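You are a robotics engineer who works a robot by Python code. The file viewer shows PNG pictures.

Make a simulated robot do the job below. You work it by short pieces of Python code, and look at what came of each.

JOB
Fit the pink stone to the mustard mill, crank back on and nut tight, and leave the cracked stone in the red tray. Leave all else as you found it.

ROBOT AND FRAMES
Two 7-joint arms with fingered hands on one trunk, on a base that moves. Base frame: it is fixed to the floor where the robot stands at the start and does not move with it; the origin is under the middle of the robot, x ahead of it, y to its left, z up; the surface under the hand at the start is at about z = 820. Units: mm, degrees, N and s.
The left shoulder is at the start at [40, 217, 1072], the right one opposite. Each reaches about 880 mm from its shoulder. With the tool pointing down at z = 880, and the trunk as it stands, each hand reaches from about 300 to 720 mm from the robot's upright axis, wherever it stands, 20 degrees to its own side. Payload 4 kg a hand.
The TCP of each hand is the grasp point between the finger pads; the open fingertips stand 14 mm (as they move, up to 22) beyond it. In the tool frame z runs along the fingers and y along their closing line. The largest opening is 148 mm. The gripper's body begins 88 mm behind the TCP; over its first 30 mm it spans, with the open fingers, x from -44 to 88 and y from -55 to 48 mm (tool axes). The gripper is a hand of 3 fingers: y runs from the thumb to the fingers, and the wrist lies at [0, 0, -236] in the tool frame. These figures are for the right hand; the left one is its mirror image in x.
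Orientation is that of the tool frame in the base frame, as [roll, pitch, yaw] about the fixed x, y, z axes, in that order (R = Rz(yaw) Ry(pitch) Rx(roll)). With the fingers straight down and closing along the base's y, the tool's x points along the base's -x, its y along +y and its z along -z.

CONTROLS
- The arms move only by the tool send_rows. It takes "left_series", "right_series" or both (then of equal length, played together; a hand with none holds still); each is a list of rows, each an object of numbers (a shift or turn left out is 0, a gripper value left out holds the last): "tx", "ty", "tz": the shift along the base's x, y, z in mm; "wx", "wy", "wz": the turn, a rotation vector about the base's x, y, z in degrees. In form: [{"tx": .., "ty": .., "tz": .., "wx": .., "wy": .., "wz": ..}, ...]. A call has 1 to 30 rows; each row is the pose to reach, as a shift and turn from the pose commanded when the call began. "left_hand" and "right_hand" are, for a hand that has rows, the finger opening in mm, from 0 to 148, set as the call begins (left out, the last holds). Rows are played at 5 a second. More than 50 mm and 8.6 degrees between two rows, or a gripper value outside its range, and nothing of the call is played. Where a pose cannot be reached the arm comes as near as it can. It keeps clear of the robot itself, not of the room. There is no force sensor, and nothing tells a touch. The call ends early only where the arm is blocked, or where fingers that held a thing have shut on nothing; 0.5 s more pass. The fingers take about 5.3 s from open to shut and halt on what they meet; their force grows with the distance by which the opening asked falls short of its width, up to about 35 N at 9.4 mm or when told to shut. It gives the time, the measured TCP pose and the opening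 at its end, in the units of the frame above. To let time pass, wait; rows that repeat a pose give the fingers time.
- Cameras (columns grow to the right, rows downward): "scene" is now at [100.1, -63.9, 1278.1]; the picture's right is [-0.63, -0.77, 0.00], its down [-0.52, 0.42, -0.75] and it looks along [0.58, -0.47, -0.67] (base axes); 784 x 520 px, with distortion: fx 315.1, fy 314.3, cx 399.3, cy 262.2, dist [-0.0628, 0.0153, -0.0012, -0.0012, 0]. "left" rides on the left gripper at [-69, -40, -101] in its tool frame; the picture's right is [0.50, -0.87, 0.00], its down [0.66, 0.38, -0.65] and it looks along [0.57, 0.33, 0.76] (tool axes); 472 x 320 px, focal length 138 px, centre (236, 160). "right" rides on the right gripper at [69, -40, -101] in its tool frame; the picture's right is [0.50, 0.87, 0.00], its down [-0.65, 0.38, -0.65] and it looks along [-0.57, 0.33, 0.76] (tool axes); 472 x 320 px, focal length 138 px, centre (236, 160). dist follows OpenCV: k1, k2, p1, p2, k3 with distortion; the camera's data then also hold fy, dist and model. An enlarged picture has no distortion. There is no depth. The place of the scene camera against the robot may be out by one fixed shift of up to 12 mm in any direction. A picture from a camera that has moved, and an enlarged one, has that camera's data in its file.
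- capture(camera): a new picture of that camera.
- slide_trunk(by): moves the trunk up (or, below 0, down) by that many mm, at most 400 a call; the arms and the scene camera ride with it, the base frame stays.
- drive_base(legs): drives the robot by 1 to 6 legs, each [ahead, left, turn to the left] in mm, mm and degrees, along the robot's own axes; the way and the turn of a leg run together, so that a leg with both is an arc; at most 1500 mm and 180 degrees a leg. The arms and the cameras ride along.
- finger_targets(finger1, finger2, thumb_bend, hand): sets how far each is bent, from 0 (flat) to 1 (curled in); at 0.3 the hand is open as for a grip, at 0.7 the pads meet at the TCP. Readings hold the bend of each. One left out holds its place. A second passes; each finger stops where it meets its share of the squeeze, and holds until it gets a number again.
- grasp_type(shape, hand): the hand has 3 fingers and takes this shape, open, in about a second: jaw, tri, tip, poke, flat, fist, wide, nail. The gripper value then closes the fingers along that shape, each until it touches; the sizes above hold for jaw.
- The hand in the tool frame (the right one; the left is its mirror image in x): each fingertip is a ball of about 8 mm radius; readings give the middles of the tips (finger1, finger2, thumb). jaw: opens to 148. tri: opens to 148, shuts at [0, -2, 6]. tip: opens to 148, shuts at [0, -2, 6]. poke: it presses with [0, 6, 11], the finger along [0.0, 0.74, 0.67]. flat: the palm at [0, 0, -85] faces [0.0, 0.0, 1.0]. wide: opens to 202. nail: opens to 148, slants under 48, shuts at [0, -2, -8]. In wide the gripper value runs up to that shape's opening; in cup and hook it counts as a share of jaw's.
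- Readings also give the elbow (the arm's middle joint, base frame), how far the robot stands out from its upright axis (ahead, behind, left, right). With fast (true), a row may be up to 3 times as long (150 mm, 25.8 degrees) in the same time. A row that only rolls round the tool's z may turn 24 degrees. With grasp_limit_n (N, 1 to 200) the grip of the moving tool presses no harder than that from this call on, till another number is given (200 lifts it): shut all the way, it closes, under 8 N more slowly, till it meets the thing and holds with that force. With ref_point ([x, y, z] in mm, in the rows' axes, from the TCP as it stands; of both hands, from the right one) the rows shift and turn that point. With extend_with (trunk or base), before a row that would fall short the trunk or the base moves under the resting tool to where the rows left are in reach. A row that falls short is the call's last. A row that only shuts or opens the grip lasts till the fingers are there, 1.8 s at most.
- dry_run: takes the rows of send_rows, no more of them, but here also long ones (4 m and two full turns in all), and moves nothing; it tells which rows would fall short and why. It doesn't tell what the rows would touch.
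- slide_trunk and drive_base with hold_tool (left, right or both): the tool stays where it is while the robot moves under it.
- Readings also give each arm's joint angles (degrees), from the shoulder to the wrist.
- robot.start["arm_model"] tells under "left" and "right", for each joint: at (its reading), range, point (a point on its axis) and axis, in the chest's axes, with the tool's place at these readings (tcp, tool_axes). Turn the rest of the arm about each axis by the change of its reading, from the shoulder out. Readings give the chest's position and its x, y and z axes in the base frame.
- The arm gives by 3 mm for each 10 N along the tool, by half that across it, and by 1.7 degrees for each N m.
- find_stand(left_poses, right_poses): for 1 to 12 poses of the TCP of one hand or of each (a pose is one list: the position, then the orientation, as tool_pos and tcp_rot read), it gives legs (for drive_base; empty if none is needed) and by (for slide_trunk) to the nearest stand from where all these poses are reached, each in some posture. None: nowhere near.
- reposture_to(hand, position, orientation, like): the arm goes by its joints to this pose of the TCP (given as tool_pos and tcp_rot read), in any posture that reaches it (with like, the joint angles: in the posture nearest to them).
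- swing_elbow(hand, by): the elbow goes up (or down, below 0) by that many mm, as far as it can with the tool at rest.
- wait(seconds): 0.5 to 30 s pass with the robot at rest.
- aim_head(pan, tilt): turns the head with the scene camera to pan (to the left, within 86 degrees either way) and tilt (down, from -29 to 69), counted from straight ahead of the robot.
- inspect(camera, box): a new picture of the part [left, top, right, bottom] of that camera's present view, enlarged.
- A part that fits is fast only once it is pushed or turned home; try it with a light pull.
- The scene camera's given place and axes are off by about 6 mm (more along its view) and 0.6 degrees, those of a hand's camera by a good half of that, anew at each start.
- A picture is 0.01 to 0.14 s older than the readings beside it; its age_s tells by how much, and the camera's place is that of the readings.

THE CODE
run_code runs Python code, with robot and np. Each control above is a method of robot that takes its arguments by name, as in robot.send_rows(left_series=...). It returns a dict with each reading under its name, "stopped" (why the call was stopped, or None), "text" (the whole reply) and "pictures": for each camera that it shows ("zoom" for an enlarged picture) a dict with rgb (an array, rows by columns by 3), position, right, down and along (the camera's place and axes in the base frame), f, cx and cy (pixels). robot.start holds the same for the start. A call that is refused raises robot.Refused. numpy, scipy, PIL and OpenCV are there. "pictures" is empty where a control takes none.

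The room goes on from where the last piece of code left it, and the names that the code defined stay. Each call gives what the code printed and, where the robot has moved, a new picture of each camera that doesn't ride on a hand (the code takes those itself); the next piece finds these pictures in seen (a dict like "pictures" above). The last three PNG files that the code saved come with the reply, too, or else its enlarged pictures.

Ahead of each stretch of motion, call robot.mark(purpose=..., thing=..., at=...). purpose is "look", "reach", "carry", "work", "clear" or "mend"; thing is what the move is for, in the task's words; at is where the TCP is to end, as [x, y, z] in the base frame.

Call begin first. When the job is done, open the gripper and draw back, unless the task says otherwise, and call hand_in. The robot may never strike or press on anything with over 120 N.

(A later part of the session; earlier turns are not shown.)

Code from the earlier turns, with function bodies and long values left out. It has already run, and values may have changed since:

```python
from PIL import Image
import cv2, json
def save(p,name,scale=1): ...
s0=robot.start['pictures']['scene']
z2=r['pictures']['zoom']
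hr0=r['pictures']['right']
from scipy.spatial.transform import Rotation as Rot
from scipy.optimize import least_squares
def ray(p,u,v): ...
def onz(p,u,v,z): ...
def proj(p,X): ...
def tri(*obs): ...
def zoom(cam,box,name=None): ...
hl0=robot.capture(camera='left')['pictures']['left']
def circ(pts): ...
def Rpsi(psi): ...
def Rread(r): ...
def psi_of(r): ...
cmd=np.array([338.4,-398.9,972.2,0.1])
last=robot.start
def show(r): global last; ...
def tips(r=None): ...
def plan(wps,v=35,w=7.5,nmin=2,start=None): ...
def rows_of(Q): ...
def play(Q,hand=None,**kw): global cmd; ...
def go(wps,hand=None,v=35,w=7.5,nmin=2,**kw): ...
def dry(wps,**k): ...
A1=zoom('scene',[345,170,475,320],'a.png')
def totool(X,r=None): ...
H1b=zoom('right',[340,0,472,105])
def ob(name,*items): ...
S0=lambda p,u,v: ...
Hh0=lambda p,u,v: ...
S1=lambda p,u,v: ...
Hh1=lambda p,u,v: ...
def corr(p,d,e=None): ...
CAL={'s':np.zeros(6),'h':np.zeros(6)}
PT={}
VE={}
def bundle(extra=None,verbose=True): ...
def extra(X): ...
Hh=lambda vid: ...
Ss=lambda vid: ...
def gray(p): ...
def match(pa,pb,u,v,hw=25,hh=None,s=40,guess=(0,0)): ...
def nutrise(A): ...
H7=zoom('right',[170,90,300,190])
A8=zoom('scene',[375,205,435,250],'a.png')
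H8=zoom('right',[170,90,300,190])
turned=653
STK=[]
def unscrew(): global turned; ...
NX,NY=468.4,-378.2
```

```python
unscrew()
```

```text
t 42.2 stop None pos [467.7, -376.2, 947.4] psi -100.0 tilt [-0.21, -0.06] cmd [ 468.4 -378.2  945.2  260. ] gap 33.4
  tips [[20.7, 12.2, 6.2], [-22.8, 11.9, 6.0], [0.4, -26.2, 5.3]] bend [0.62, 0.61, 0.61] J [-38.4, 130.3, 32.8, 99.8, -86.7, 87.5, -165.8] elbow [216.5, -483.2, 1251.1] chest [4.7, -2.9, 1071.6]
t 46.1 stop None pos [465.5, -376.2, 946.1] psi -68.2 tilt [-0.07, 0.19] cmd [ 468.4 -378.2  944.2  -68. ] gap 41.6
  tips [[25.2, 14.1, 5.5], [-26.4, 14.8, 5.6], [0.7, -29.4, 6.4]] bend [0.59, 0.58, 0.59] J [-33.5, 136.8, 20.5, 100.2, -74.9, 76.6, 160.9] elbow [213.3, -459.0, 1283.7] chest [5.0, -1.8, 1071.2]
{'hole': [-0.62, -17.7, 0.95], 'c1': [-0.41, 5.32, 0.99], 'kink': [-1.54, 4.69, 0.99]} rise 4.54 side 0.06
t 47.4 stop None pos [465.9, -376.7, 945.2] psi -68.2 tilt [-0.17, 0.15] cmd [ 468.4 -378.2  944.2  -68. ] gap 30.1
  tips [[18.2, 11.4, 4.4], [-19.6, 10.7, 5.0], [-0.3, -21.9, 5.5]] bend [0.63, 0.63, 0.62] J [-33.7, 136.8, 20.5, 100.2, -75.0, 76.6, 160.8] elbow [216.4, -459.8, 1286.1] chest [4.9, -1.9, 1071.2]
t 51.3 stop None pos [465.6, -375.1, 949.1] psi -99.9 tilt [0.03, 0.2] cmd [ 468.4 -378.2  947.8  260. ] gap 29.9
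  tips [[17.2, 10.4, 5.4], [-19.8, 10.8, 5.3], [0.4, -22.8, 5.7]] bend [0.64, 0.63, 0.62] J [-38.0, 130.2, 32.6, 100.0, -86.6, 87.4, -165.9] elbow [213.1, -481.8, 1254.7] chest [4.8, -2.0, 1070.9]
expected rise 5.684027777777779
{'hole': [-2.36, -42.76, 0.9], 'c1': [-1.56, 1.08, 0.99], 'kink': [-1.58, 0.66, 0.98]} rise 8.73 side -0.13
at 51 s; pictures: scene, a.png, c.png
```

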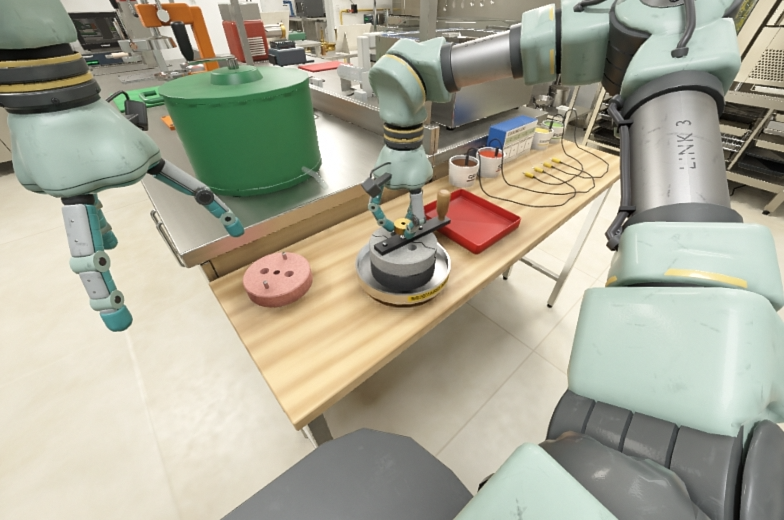

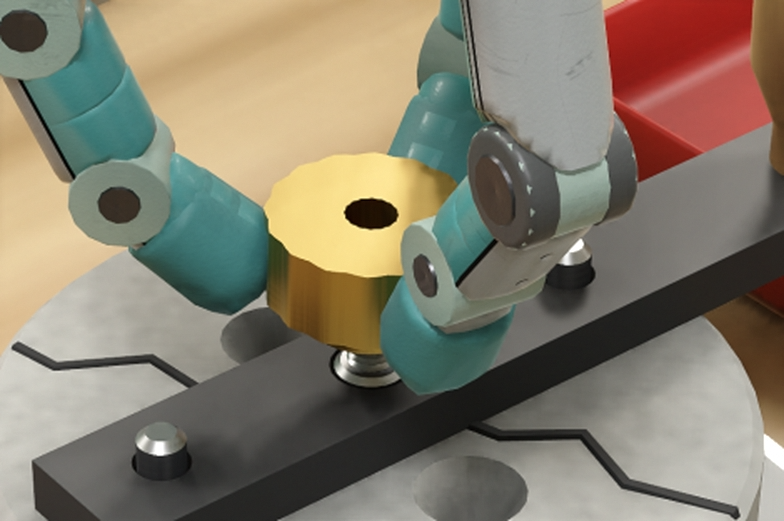

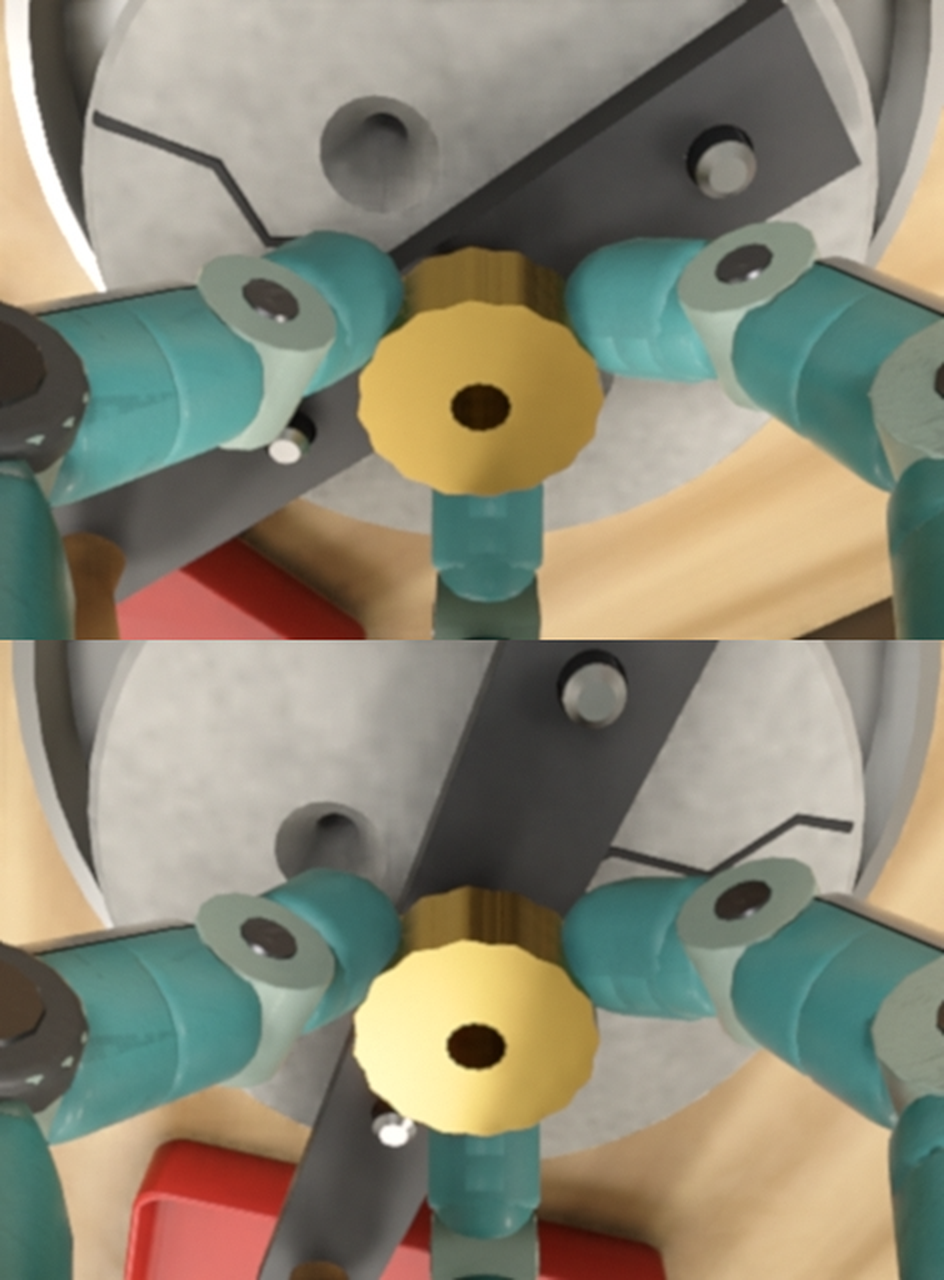

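```python
from scipy.ndimage import map_coordinates, gaussian_filter
def edgepts(p,P,N,rng=6,sig=1.0,sign=None):
    # P: 2D points, N: 2D unit normals -> strongest colour edge along the normal
    img=[gaussian_filter(p['rgb'][...,c].astype(float),sig) for c in range(3)]
    t=np.arange(-rng,rng+.01,.25); out=[];st=[]
    for a,n in zip(P,N):
        xy=a+t[:,None]*n
        if xy.min()<1 or xy[:,0].max()>img[0].shape[1]-2 or xy[:,1].max()>img[0].shape[0]-2: continue
        g=np.array([np.gradient(map_coordinates(c,[xy[:,1],xy[:,0]],order=1)) for c in img])
        g=np.linalg.norm(g,axis=0) if sign is None else sign*g.sum(0)
        g=gaussian_filter(g,2); i=g.argmax()
        if 0<i<len(t)-1: out.append(xy[i]); st.append(g[i])
    return np.array(out)
def ring(c,r,a0=0,a1=360,n=60):
    a=np.radians(np.linspace(a0,a1,n)); return np.array(c)+r*np.c_[np.cos(a),np.sin(a),0*a]
def ringedge(p,c,r,a0=0,a1=360,n=40,rng=6,sign=None):
    P=proj(p,ring(c,r,a0,a1,n)); T=proj(p,ring(c,r,a0+.5,a1+.5,n))-P; N=np.c_[T[:,1],-T[:,0]]; N/=np.linalg.norm(N,axis=1)[:,None]
    O=proj(p,ring(c,r+1,a0,a1,n))-P; N*=np.sign((N*O).sum(1))[:,None]
    return edgepts(p,P,N,rng,sign=sign)
def overlay(p,curves,name,pts=(),scale=1):
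    im=cv2.resize(p['rgb'],None,fx=scale,fy=scale,interpolation=cv2.INTER_CUBIC).copy()
    for C in curves:
        q=(proj(p,C)+.5)*scale-.5
        if len(q)==1: cv2.drawMarker(im,tuple(int(round(x)) for x in q[0]),(255,0,0),cv2.MARKER_CROSS,9,1)
        else: cv2.polylines(im,[np.round(q*16).astype(np.int32)],False,(0,0,255),1,cv2.LINE_AA,4)
    for E in pts:
        for e in E: cv2.circle(im,tuple(int(round((x+.5)*scale-.5)) for x in e),1,(0,255,0),-1)
    Image.fromarray(im).save(name)
Zp=corr(z2,CAL['s'],VE['s0']); pc=PT['pc']
overlay(Zp,[ring(pc,63),ring(pc-[0,0,2],65),ring(pc-[0,0,30],65,90,250),ring(pc,6.5)],'a.png')
Zg=corr(A1,CAL['s'],VE['s1']); gc=np.r_[PT['nut'][:2],PT['feed'][2]]
overlay(Zg,[ring(gc,63),ring(gc-[0,0,2],65),ring(gc-[0,0,30],65,60,220),ring([*gc[:2],821],85,60,220),ring([*gc[:2],860],95)],'b.png')
Zh=corr(H1b,CAL['h'],VE['h1'])
overlay(Zh,[ring(pc,63),ring(pc-[0,0,2],65),ring(pc-[0,0,30],65,140,290),ring(pc,6.5)],'c.png',scale=2)
dry([[468,-378,980,260],[387,-238,960,190],[387,-238,840,175],[468,-418,960,88],[468,-418,920,88],[618,-418,960,88],[618,-418,830,88],[495,-622,960,88],[495,-622,845,88],[609,-169,960,88],[609,-169,845,88]])
```

```text
right hand would fall short: row 7, 10, 11 (row 7: joint 1, 2 at its end (1 is at the shoulder); short by 43.0 mm and 0.0 degrees; another posture of the arm reaches the last pose; with extend_with the robot looks for a place from which the rows are in reach)
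right fingertips at the last pose, as now bent (base frame): [[597.0, -185.0, 841.0], [598.0, -148.0, 841.0], [630.0, -168.0, 840.0]]
at 51 s; pictures: scene, a.png, b.png, c.png
```

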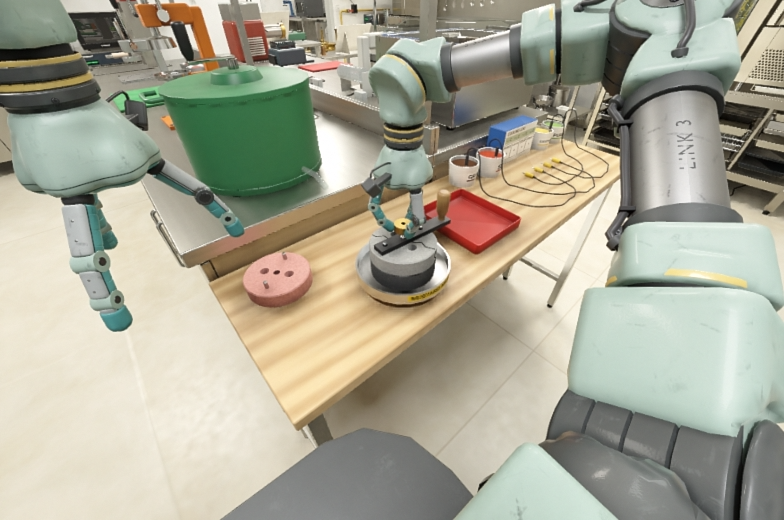

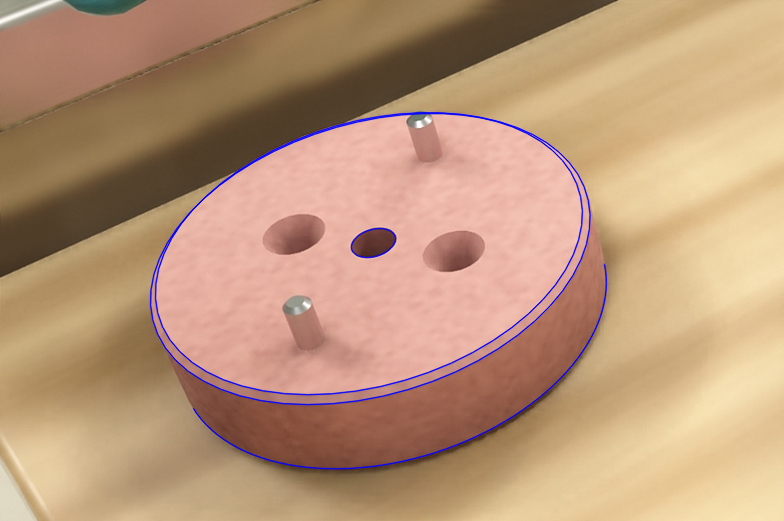

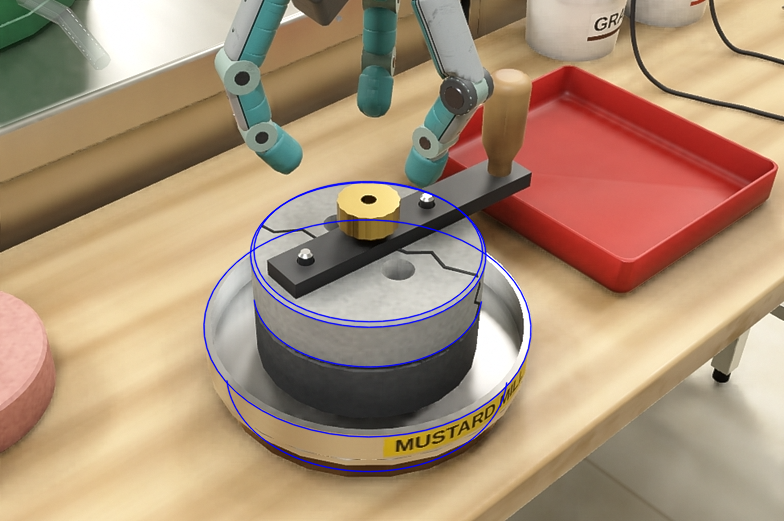

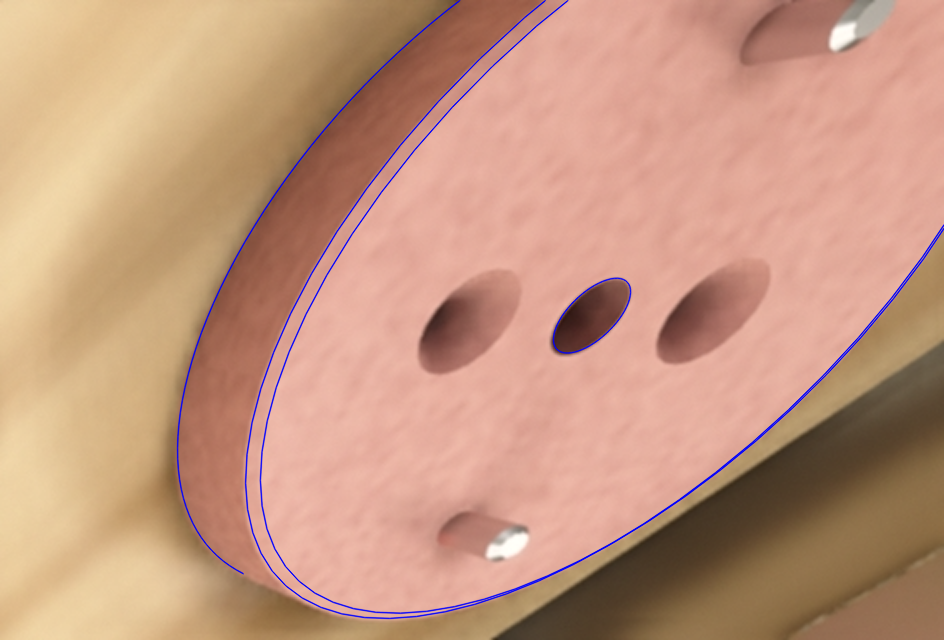

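```python
AM=robot.start['arm_model']['right']
def fk(q):
    R=np.eye(3); t=np.zeros(3); pts=[]
    for qi,a,p,ax in zip(q,AM['at'],AM['point'],AM['axis']):
        p=np.array(p); pts.append(R@p+t); Ri=Rot.from_rotvec(np.radians(qi-a)*np.array(ax)/np.linalg.norm(ax)).as_matrix()
        t=t+R@(p-Ri@p); R=R@Ri
    return R@np.array(AM['tcp'])+t, R@np.array(AM['tool_axes']).T, np.array(pts)
ch=np.array(last['chest position']); print(fk(last['right_joint angles'])[0]+ch,last['right_tool_pos'])
lo,hi=np.array(AM['range']).T
def ik(pos,psi,head=0,dz=0,q0=None,m=3):
    Rb=Rot.from_euler('z',-head,degrees=True); p=Rb.apply(np.array(pos,float))-ch-[0,0,dz]; Rt=(Rb*Rpsi(psi))
    q0=np.clip(np.array(q0 if q0 is not None else [-35,135,24,100,-79,79,0],float),lo+m+.1,hi-m-.1)
    def f(q):
        x,R,_=fk(q); return np.r_[x-p,200*(Rot.from_matrix(R)*Rt.inv()).as_rotvec(),0.01*(q-q0)]
    s=least_squares(f,q0,bounds=(lo+m,hi-m)); return s.x,np.linalg.norm(s.fun[:6])
for head in (0,12,16,20,25):
    print('head',head)
    for n,p in dict(mill=[466,-376,900],millup=[466,-376,1010],pink=[607,-167,842],pinkup=[607,-167,960],tray=[495,-622,845],trayup=[495,-622,960],crank=[430,-186,833],nut=[385,-235,840]).items():
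        q,e=ik(p,90,head); print('  ',n,q,round(e,1))
for uv in [(360,430),(410,437),(472,490)]: print(onz(s0,*uv,700),onz(s0,*uv,300))
print(tri((s0,360,430),(hr0,563/2,100/2)))
Z=zoom('scene',[220,360,500,520],'a.png')
```

```text
[ 463.6 -374.1  954.6] [465.6, -375.1, 949.1]
head 0
   mill [-40.7 133.7  23.8 101.5 -80.3  72.9   7.9] 0.0
   millup [-30.  137.7  23.9  94.2 -75.7  88.9  -5. ] 0.0
   pink [-63.  144.   49.2  95.8 -86.5  58.7  32.7] 78.5
   pinkup [-63.  144.   66.9  87.6 -94.   85.5  21.6] 60.8
   tray [-62.6 125.6  24.8  50.3 -73.3  84.4 -45. ] 0.0
   trayup [-51.8 130.4  19.7  43.  -76.9 101.6 -55.8] 0.0
   crank [-63.  144.   51.4 118.1 -99.2  71.9  51.9] 0.8
   nut [-50.1 140.9  35.  128.1 -95.2  60.5  53.8] 0.0
head 12
   mill [-18.3 120.6   2.9 110.3 -88.2  77.   11.1] 0.0
   millup [ -8.9 128.    4.1 102.9 -81.1  91.6  -2.2] 0.0
   pink [-63.  144.   42.2  86.  -83.4  72.5  26. ] 7.2
   pinkup [-56.9 144.   52.4  78.9 -89.7  96.5  14.2] 0.0
   tray [-33.5 108.2   3.4  61.1 -84.9  85.3 -40.6] 0.0
   trayup [-23.2 116.7  -2.8  55.3 -84.7 100.1 -50.9] 0.0
   crank [-49.  134.9  31.9 127.9 -97.8  62.5  60.3] 0.0
   nut [ -40.9  123.1   26.6  137.2 -105.1   69.8   57.7] 0.0
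head 16
   mill [ -7.9 122.1 -11.2 112.6 -85.   72.6  10.9] 0.0
   millup [ -0.1 128.6  -6.8 105.2 -79.8  90.   -2.6] 0.0
   pink [-57.7 144.   31.   87.7 -75.2  67.   25.5] 0.0
   pinkup [-47.2 144.   34.8  83.3 -76.4  85.8  15.2] 0.0
   tray [-16.3 107.9 -18.2  63.2 -80.3  81.9 -41. ] 0.0
   trayup [-10.6 115.8 -17.4  57.6 -83.1  98.6 -50.9] 0.0
   crank [ -46.1  128.9   29.3  131.  -101.3   65.6   61.6] 0.0
   nut [ -35.2  116.4   22.   140.  -108.5   74.9   57.2] 0.0
head 20
   mill [ -0.5 126.2 -24.7 114.6 -79.4  65.9   9.7] 0.0
   millup [  7.5 131.5 -18.2 107.2 -76.6  86.7  -3.8] 0.0
   pink [-53.9 139.2  26.7  91.7 -76.4  65.7  27.7] 0.0
   pinkup [-41.3 141.6  26.   87.3 -72.7  81.7  16.2] 0.0
   tray [ -5.6 111.  -38.5  64.6 -69.3  75.7 -43.2] 0.0
   trayup [  0.  117.3 -33.1  59.2 -78.2  95.5 -51.8] 0.0
   crank [ -42.   122.4   25.9  133.9 -104.9   69.5   62.1] 0.0
   nut [ -24.9  111.2   12.2  141.  -109.2   78.6   54.7] 4.7
head 25
   mill [  6.1 131.  -38.6 116.6 -73.6  59.2   7.1] 0.0
   millup [ 14.7 136.  -30.8 109.2 -72.7  82.8  -6.2] 0.0
   pink [-48.8 132.3  22.2  96.2 -80.1  66.   30.5] 0.0
   pinkup [-35.3 135.6  20.9  91.9 -75.7  82.2  18.7] 0.0
   tray [  4.4 113.8 -57.6  65.6 -59.4  71.  -47.1] 0.0
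   trayup [ 10.4 119.9 -49.9  60.2 -72.5  92.4 -53.9] 0.0
   crank [ -34.2  113.6   19.9  137.2 -109.6   76.5   61.2] 0.0
   nut [  -2.4  106.2   -9.3  141.  -109.2   83.4   49.6] 13.6
[ 303.5 -142.4  700. ] [ 444.2 -196.7  300. ]
[ 239.6 -202.5  700. ] [ 336.1 -298.4  300. ]
[ 118.1 -225.2  700. ] [ 130.5 -336.9  300. ]
(array([ 283.6, -233.7,  564. ]), [98.60879271305672, 98.60879271305667])
at 51 s; pictures: a.png
```

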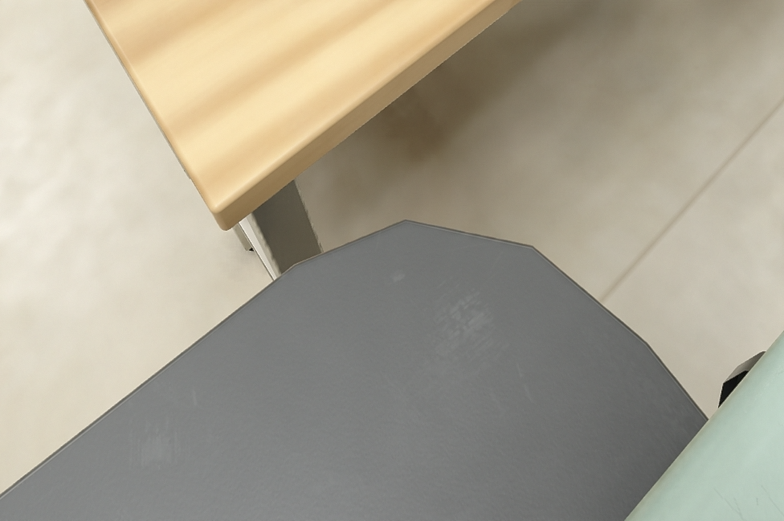

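```python
print('leg foot',onz(hr0,540/2,180/2,0))
for uv in [(0,0),(200,0),(400,0),(590,0),(563,100),(590,175),(640,195)]: print(uv,onz(hr0,uv[0]/2,uv[1]/2,0))
for w in (90,110,130):
    print(w)
    for p,sg,uvs in ((hr0,-1,[(597,0),(572,60),(567,115),(590,170)]),(hl0,1,[(500,172),(470,195),(457,240)])):
        for uv in uvs:
            o,d=ray(p,uv[0]/2,uv[1]/2); print('  ',sg,o+d*(sg*w-o[1])/d[1])
Hn=robot.capture(camera='right')['pictures']['right']; save(Hn,'a.png',2)
print(robot.find_stand(right_poses=[[466,-376,900,180,0,-90],[607,-167,842,180,0,-90],[495,-622,845,180,0,-90]])['text'])
```

```text
leg foot [378.2 -89.9   0. ]
(0, 0) [  738.9 -1559.4     0. ]
(200, 0) [  482.3 -1116.6     0. ]
(400, 0) [ 225.3 -673.1    0. ]
(590, 0) [ -19.3 -251.     0. ]
(563, 100) [ 167.5 -172.7    0. ]
(590, 175) [276.8  52.9   0. ]
(640, 195) [232.9 263.1   0. ]
90
   -1 [-244.5  -90.  -778. ]
   -1 [ -11.2  -90.  -582.2]
   -1 [ 176.5  -90.  -167. ]
   -1 [266.5 -90.  294.7]
   1 [ -637.6    90.  -3634.6]
   1 [265.3  90.  158.8]
   1 [316.1  90.  614.6]
110
   -1 [-214.8 -110.  -671. ]
   -1 [   5.  -110.  -486.6]
   -1 [ 181.9 -110.   -95.3]
   -1 [ 266.7 -110.   339.7]
   1 [ -787.    110.  -4253.1]
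   1 [232.2 110.   28.5]
   1 [289.6 110.  542.9]
130
   -1 [-185.1 -130.  -564. ]
   -1 [  21.3 -130.  -390.9]
   -1 [ 187.3 -130.   -23.6]
   -1 [ 266.9 -130.   384.7]
   1 [ -936.3   130.  -4871.6]
   1 [ 199.   130.  -101.8]
   1 [263.  130.  471.3]
legs: [[75.0, 0.0, 0.0], [0.0, 0.0, 15.0]]
by: 0.0
at 51 s; pictures: scene, a.png
```

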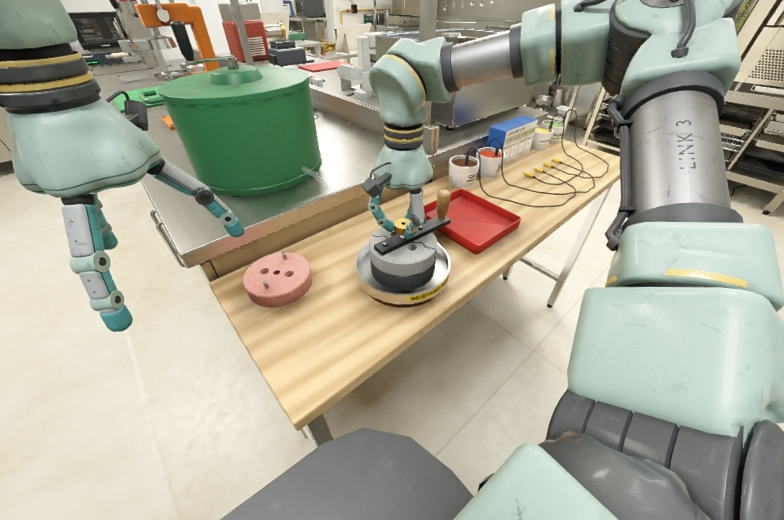

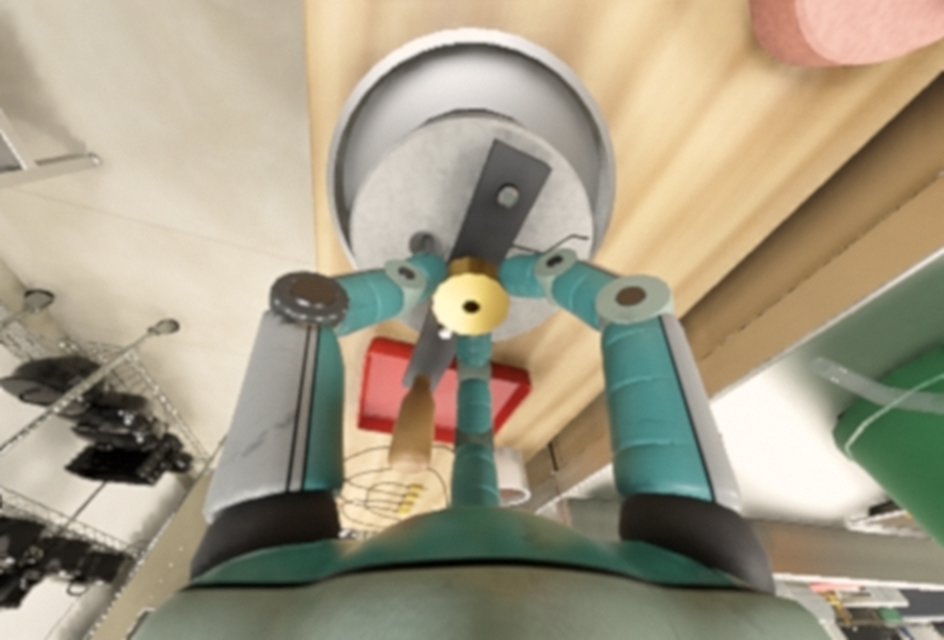

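```python
NUTFREE=(cmd.copy(),last)
robot.mark(purpose='carry',thing='nut',at=[610,-330,840])
go([cmd+[0,0,12,0],cmd+[0,0,45,0]],v=[8,20])
A9=zoom('scene',[375,200,445,262],'a.png'); H9=zoom('right',[170,60,300,190]); save(H9,'b.png',2); rH9=last
r=robot.drive_base(legs=[[0,0,20]],hold_tool='right'); show(r); print(r['text'])
S10=robot.capture(camera='scene')['pictures']['scene']
def szoom(X,half,name=None):
    p=robot.capture(camera='scene')['pictures']['scene']; u,v=proj(corr(p,CAL['s']),X)[0]
    return zoom('scene',[u-half*1.5,v-half,u+half*1.5,v+half],name)
A10=szoom([466,-376,925],30,'c.png')
```

```text
t 52.9 stop None pos [467.1, -376.7, 995.0] psi -100.0 tilt [0.03, 0.2] cmd [ 468.4 -378.2  992.8  260. ] gap 29.7
  tips [[17.2, 10.4, 5.4], [-19.8, 10.8, 5.3], [0.4, -22.8, 5.7]] bend [0.64, 0.63, 0.62] J [-33.4, 132.4, 32.0, 96.5, -84.3, 93.3, -171.2] elbow [204.1, -473.9, 1275.0] chest [4.7, -2.0, 1070.9]
t 56.3 stop None pos [467.0, -376.5, 993.3] psi -100.3 tilt [-0.21, -0.06] cmd [ 468.4 -378.2  992.8  260. ] gap 29.7
  tips [[17.2, 10.4, 5.4], [-19.8, 10.8, 5.3], [0.4, -22.8, 5.7]] bend [0.64, 0.63, 0.62] J [15.8, 111.7, -5.9, 109.1, -104.5, 113.9, -171.9] elbow [218.6, -511.3, 1207.1] chest [3.5, -0.7, 1070.0]
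time: 56.3
left_tool_pos: [434.7, 129.8, 1069.8]
left_tcp_rot: [-180.0, -0.2, -159.9]
left_finger_gap: 147.8
left_shape: jaw
left_bend: [0.3, 0.3, 0.3]
left_fingertips: [[-70.9, 41.5, 6.1], [70.8, 41.2, 5.7], [-0.2, -81.5, 6.0]]
left_joint angles: [118.9, 7.4, -88.1, 81.3, -105.0, 123.2, -56.0]
left_elbow: [259.5, 343.4, 1249.7]
right_tool_pos: [467.0, -376.5, 993.3]
right_tcp_rot: [-179.8, 0.1, 79.7]
right_finger_gap: 29.7
right_shape: jaw
right_bend: [0.64, 0.63, 0.62]
right_fingertips: [[17.2, 10.4, 5.4], [-19.8, 10.8, 5.3], [0.4, -22.8, 5.7]]
right_joint angles: [15.8, 111.7, -5.9, 109.1, -104.5, 113.9, -171.9]
right_elbow: [218.6, -511.3, 1207.1]
trunk travel left (down, up): [-241.0, 265.0]
robot x, y, heading: [-2.6, 2.5, 20.3]
stands out: [547.0, 276.0, 292.0, 632.0]
chest position: [3.5, -0.7, 1070.0]
chest axes: [[0.9397, 0.342, -0.0036], [-0.342, 0.9397, 0.0022], [0.0041, -0.0008, 1.0]]
head pan, tilt: [-39.2, 41.5]
at 56 s; pictures: scene, a.png, b.png, c.png
```

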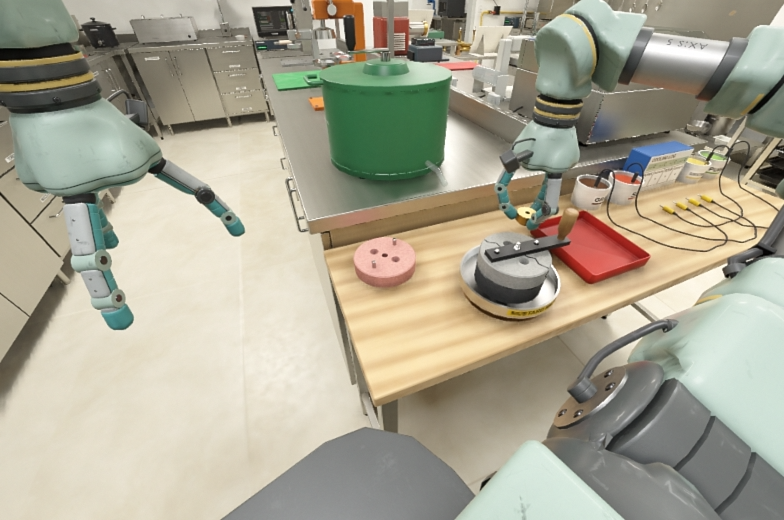

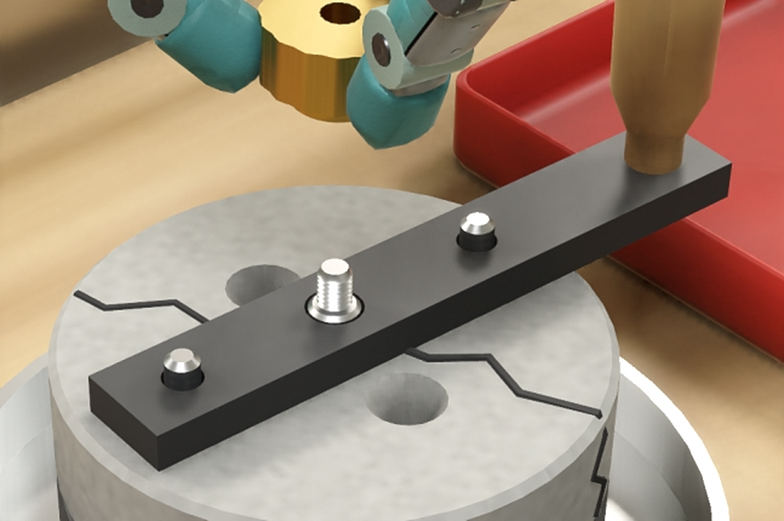

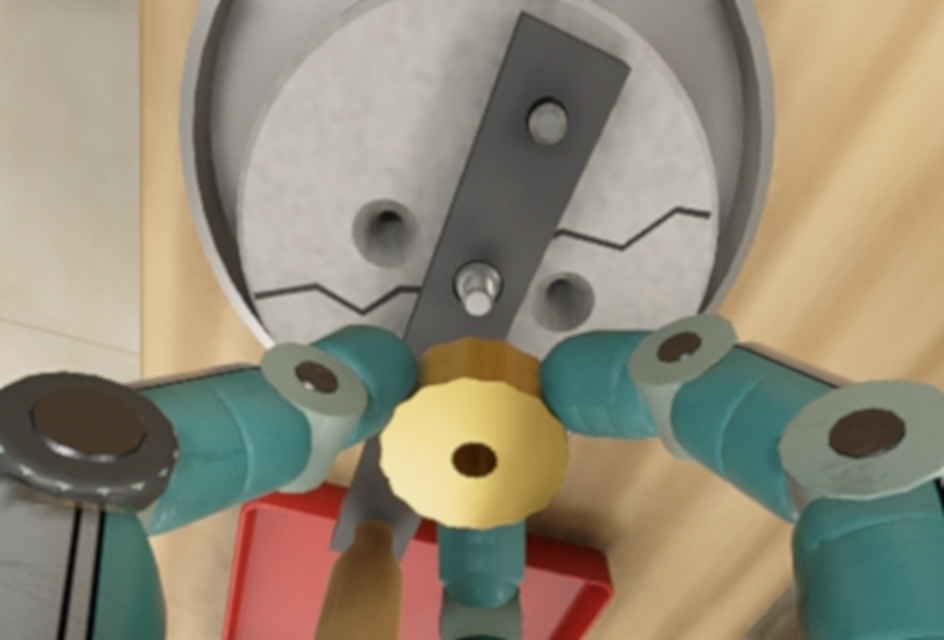

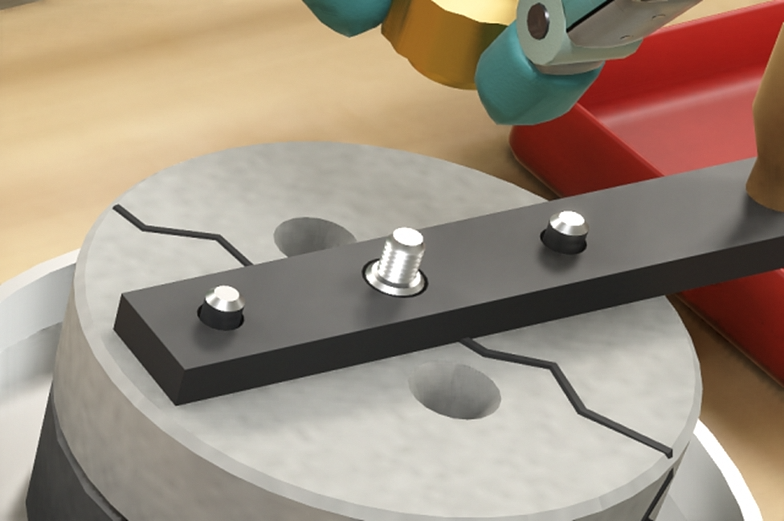

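```python
H10=zoom('right',[170,60,300,190]); rH10=last
names=['c1','c2','feed','k0','k1','k2','k5','pin1','pin2']
overlay(corr(H10,CAL['h']),[[PT[n]] for n in names],'a.png',scale=2)
overlay(corr(A10,CAL['s']),[[PT[n]] for n in names],'b.png')
P10=szoom(PT['pc'],28)
overlay(corr(P10,CAL['s']),[[PT[n]] for n in ('pc','pf1','pf2','ppA','ppB')],'c.png')
for n in names: print(n,proj(corr(H9,CAL['h']),PT[n])*2+.5,proj(corr(H10,CAL['h']),PT[n])*2+.5,proj(corr(A10,CAL['s']),PT[n]))
for n in ('pc','pf1','pf2','ppA','ppB'): print(n,proj(corr(P10,CAL['s']),PT[n]))
for n,(u,v) in dict(pin1=(274,62),feed=(193,116),stud=(239,146),k5=(311,120),k1=(158,146),c1=(310,35)).items(): print(n,match(H9,H10,u,v,14,s=10))
```

```text
c1 [[631.3  66.4]] [[631.6  70.2]] [[114.3 290.3]]
c2 [[521.6  14. ]] [[522.4  17.7]] [[178.  366.7]]
feed [[386.  234.3]] [[386.9 236.2]] [[446.8 387.6]]
k0 [[254.4 296.8]] [[255.6 297.9]] [[662.  449.3]]
k1 [[317.4 287. ]] [[318.4 288.3]] [[573.8 408.7]]
k2 [[363.8 313.2]] [[364.5 314.7]] [[543.7 363. ]]
k5 [[623.3 247.7]] [[623.5 250.4]] [[210.2 235.4]]
pin1 [[547.7 124.9]] [[548.  128.1]] [[218.8 290.9]]
pin2 [[425.  420.7]] [[425.  422.1]] [[564.  216.2]]
pc [[401.1 269. ]]
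pf1 [[501.5 304.9]]
pf2 [[303.5 234.4]]
ppA [[301.1 325.3]]
ppB [[492.2 115.1]]
pin1 [-1.39, 2.04, 0.98]
feed [-0.67, 1.34, 0.99]
stud [-0.97, 1.5, 0.98]
k5 [-1.11, 1.59, 0.96]
k1 [-0.66, 1.09, 0.99]
c1 [-1.14, 2.03, 1.0]
at 56 s; pictures: a.png, b.png, c.png
```

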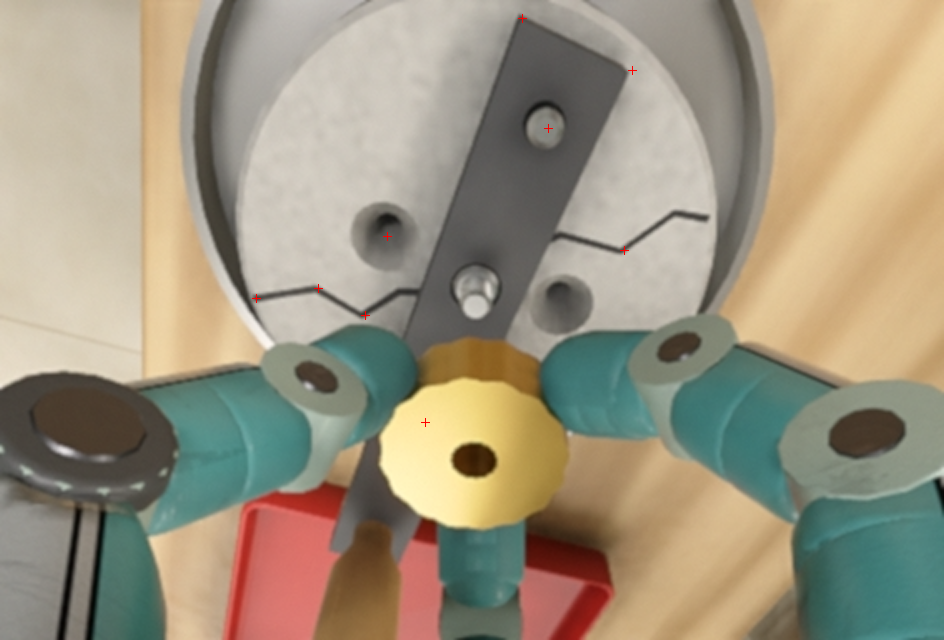

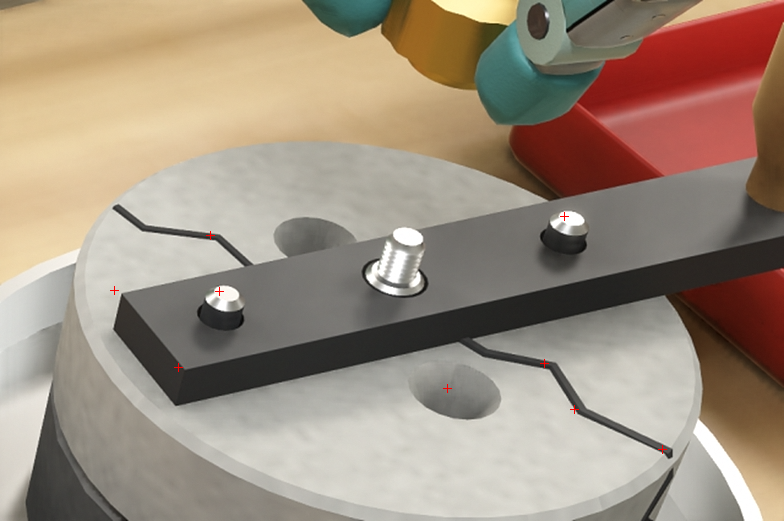

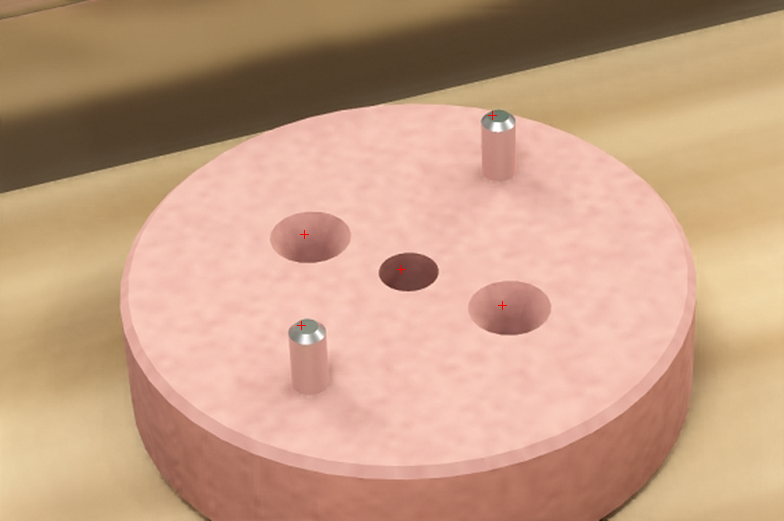

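```python
h=Hh('h9')
for n,uv in dict(c1=(630,67),c2=(522,13),feed=(385,233),k0=(254,296),k1=(318,287),k2=(363,312),k5=(622,247),pin1=(547,124),stud=(478,301)).items(): ob(n,h(H9,*uv))
h=Hh('h10')
for n,uv in dict(c1=(627.7,71),c2=(519.5,17),feed=(383.7,235.7),k0=(252.8,298),k1=(316.7,289.2),k2=(361.6,314.3),k5=(619.8,250.2),pin1=(544.3,128),stud=(476,304)).items(): ob(n,h(H10,*uv))
s=Ss('s9')
for n,uv in dict(c1=(89,376),c2=(157,436),feed=(408,398),k0=(600,414),k1=(521,393),k2=(490,358),k5=(176,302),pin1=(182,355),pin2=(477,218),stud=(334,267)).items(): ob(n,s(A9,*uv))
s=Ss('s10')
for n,uv in dict(c1=(122,294),c2=(185,370),feed=(455,390),k0=(671,452),k1=(582,411),k2=(553,366),k5=(218,238),pin1=(226,293),pin2=(570,218),stud=(408,237)).items(): ob(n,s(A10,*uv))
for n,uv in dict(pc=(408.5,271.5),pf1=(509.5,308),pf2=(310.5,237),ppA=(307,326),ppB=(498,116)).items(): ob(n,s(P10,*uv))
def extra2(X): return list(extra(X))+list((X['stud'][:2]-X['nut'][:2])/.15)
bundle(extra2)
dry([[540,-350,985,225],[612,-322,900,190],[612,-322,840,180]])
```

```text
cost 39.78384486008718 n 172
{'s': [0.56, -3.7, 7.06, 0.23, 0.23, 0.16], 'h': [-0.99, 2.36, 4.79, 0.22, -0.19, -0.07]}
c1 [ 480.5 -318.8  922.1] [0.4 0.4 2.2]
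c2 [ 454.8 -318.1  922. ] [0.3 0.4 2.2]
feed [ 439.8 -375.3  912.2] [0.3 0.3 2.2]
k0 [ 409.5 -404.8  912. ] [0.3 0.3 2.2]
k1 [ 425.7 -396.   912.1] [0.3 0.3 2.2]
k2 [ 439.5 -399.2  912.2] [0.3 0.3 2.2]
k5 [ 500.6 -357.3  912. ] [0.4 0.3 2.2]
nut [ 466.1 -376.1  943.2] [0.3 0.3 2.2]
pc [ 605.2 -168.2  852.2] [1.1 0.8 2.4]
pf1 [ 586.  -185.5  852.2] [1.  0.8 2.4]
pf2 [ 624.3 -150.9  852.2] [1.2 0.9 2.4]
pin1 [ 467.1 -334.2  928.1] [0.3 0.3 2.2]
pin2 [ 464.7 -418.   928. ] [0.3 0.3 2.2]
ppA [ 577.2 -137.5  867.7] [1.1 0.9 2.4]
ppB [ 633.3 -199.5  867.7] [1.1 0.8 2.4]
stud [ 466.1 -376.   932.8] [0.3 0.3 2.2]
  big pin2 h4 [0.4 2.2]
every row is in reach
right fingertips at the last pose, as now bent (base frame): [[628.0, -329.0, 837.0], [591.0, -329.0, 837.0], [610.0, -296.0, 836.0]]
at 56 s; pictures: scene
```

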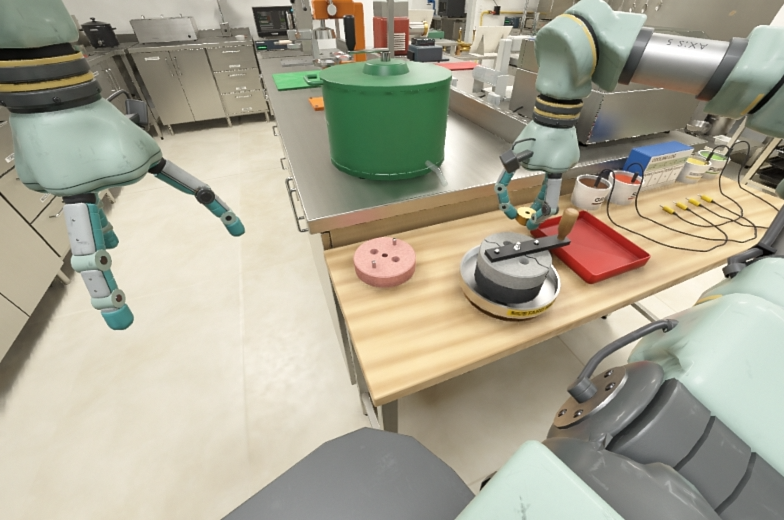

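```python
def plane(p,a,b):
    o,d1=ray(p,*a); _,d2=ray(p,*b); n=np.cross(d1,d2); return n/np.linalg.norm(n),o
def hit(p,uv,pl):
    o,d=ray(p,*uv); return o+d*((pl[1]-o)@pl[0])/(d@pl[0])
Zc=zoom('scene',[300,150,510,290],'a.png')
Hn=robot.capture(camera='right')['pictures']['right']; save(Hn,'b.png',2)
Sc=corr(S10,CAL['s'])
for uv in [(326,250),(480,213),(375,405),(600,315)]: print(onz(Sc,*uv,822))
for z in (860,880,900): print(onz(Sc,310,222,z),onz(Sc,490,188,z))
```

```text
[701.2 -57.9 822. ]
[ 721.1 -469.8  822. ]
[322.7 -63.6 822. ]
[ 339.8 -505.2  822. ]
[769.1 -37.5 860. ] [ 773.3 -525.1  860. ]
[738.  -37.1 880. ] [ 742.  -501.2  880. ]
[706.9 -36.7 900. ] [ 710.7 -477.3  900. ]
at 56 s; pictures: a.png, b.png
```

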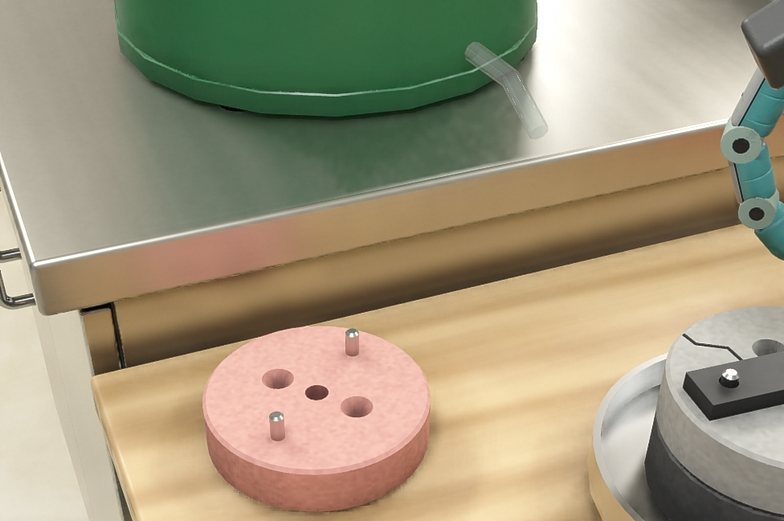

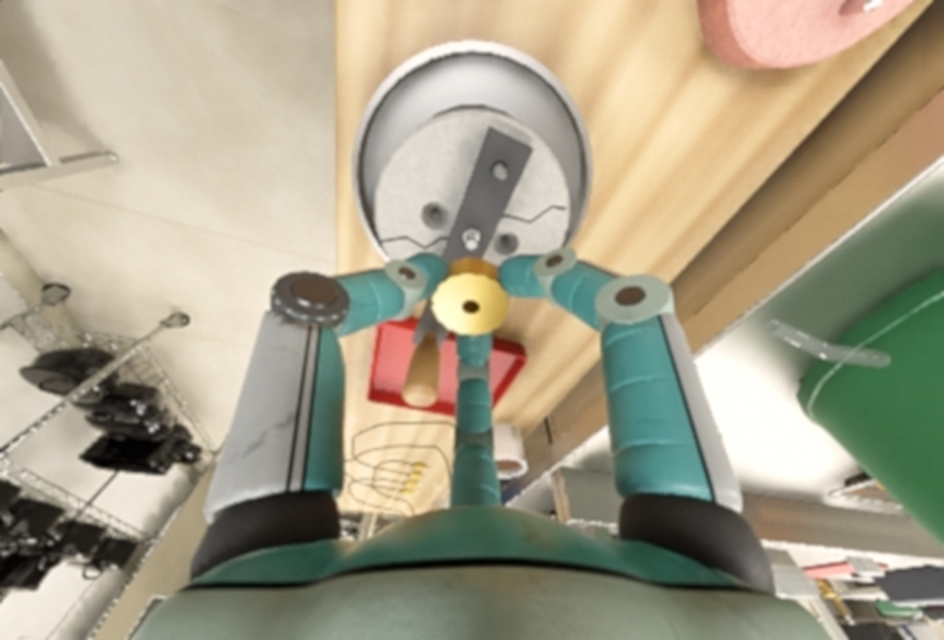

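```python
robot.mark(purpose='carry',thing='nut',at=[608,-308,840])
go([[560,-332,975,240],[610,-310,900,230],[610,-310,856,230],[610,-310,838.5,230]],v=[35,35,25,7])
N1=szoom([608,-308,840],24,'a.png'); HN1=zoom('right',[170,90,300,190]); save(HN1,'b.png',2); rN1=last
print(match(STK[-1][3],HN1,238,203,20,s=15))
```

```text
t 59.0 stop None pos [607.2, -308.5, 841.3] psi -130.2 tilt [-0.28, -0.02] cmd [ 610.  -310.   838.5  230. ] gap 29.6
  tips [[17.2, 10.4, 5.4], [-19.8, 10.8, 5.3], [0.4, -22.8, 5.7]] bend [0.64, 0.63, 0.62] J [-49.3, 119.3, 28.8, 88.4, -91.8, 80.1, -129.4] elbow [371.2, -429.2, 1174.4] chest [5.1, -1.0, 1069.5]
[-2.92, 0.32, 0.73]
at 59 s; pictures: scene, a.png, b.png
```

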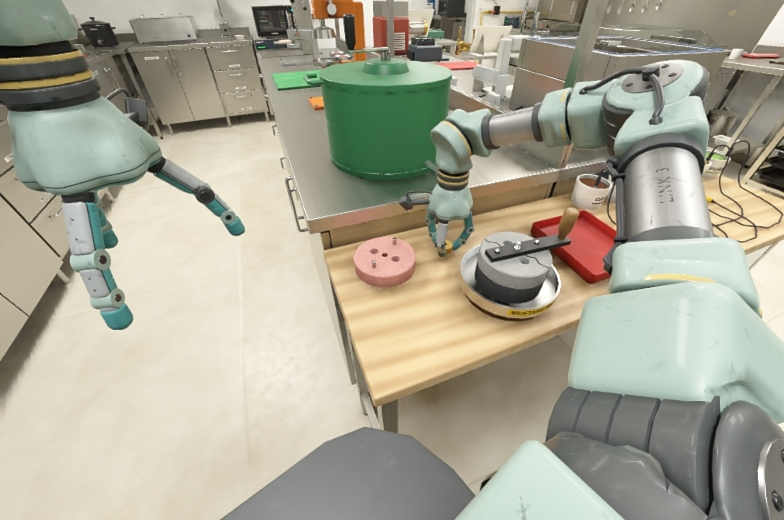

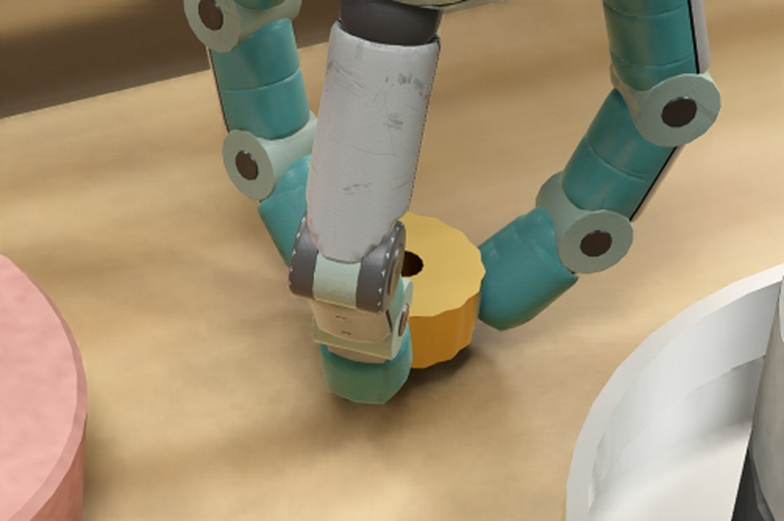

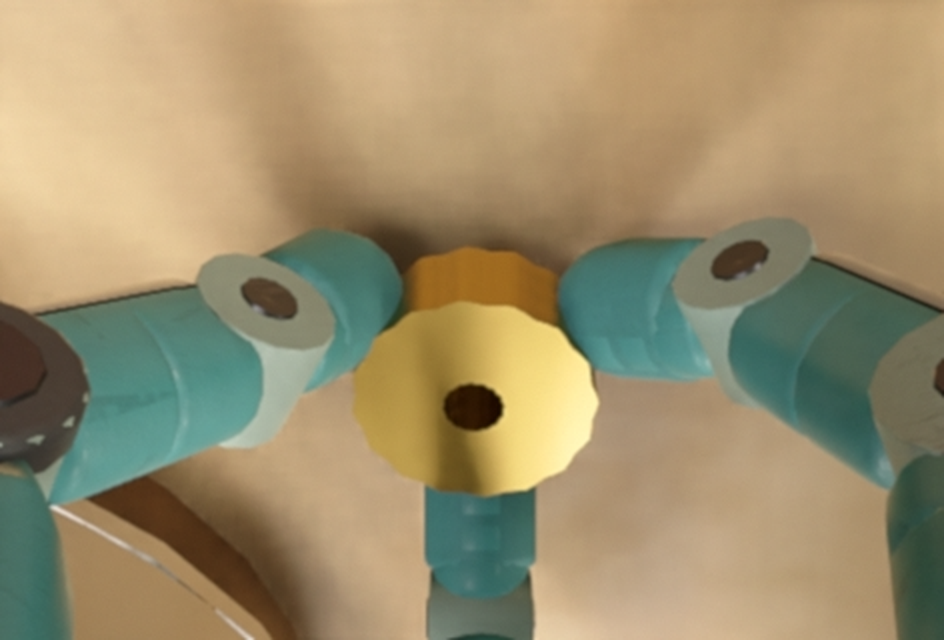

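```python
C=np.array([466.1,-376.05]); ang=-91.6
def ev(a): return np.array([np.cos(np.radians(a)),np.sin(np.radians(a))])
G=C+34*ev(ang)-7*ev(ang+90); print(G)
OFF=np.array([-1.8,1.6,1.3,-0.2])  # measured minus commanded
def M(x,y,z,psi): return np.array([x,y,z,psi],float)-OFF
robot.mark(purpose='clear',thing='nut',at=[608,-308,880])
play([cmd+[0,0,-0.5,0]]*3,hand=56)
HN2=zoom('right',[170,90,300,190]); rN2=last
robot.mark(purpose='reach',thing='crank',at=[*G,945])
go([[610,-310,885,230],[590,-322,975,200],M(490,-385,1005,110),M(*G,985,88.4),M(*G,942,88.4)],v=[25,35,35,30,20],w=8)
N2=szoom([608,-308,840],16,'c.png')
B1=szoom([*G,930],32,'a.png'); HB1=zoom('right',[140,60,330,190]); save(HB1,'b.png',2); rB1=last
```

```text
[ 458.2 -409.8]
t 60.7 stop None pos [607.5, -308.4, 841.2] psi -130.2 tilt [-0.28, -0.02] cmd [ 610. -310.  838.  230.] gap 54.7
  tips [[31.0, 18.2, 5.8], [-30.9, 16.5, 6.4], [0.2, -37.0, 6.1]] bend [0.55, 0.55, 0.55] J [-49.3, 119.3, 28.8, 88.3, -91.8, 80.0, -129.5] elbow [370.9, -428.0, 1172.9] chest [5.0, -0.9, 1069.5]
t 66.9 stop None pos [458.9, -407.3, 942.6] psi 88.6 tilt [-0.1, 0.1] cmd [ 460.  -411.4  940.7   88.6] gap 54.8
  tips [[31.0, 18.2, 5.8], [-30.6, 17.7, 6.4], [0.2, -37.0, 6.1]] bend [0.55, 0.55, 0.55] J [40.5, 103.7, -30.4, 111.1, -116.4, 118.4, -4.7] elbow [209.2, -537.4, 1144.5] chest [4.8, -0.5, 1071.0]
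at 67 s; pictures: scene, c.png, a.png, b.png
```

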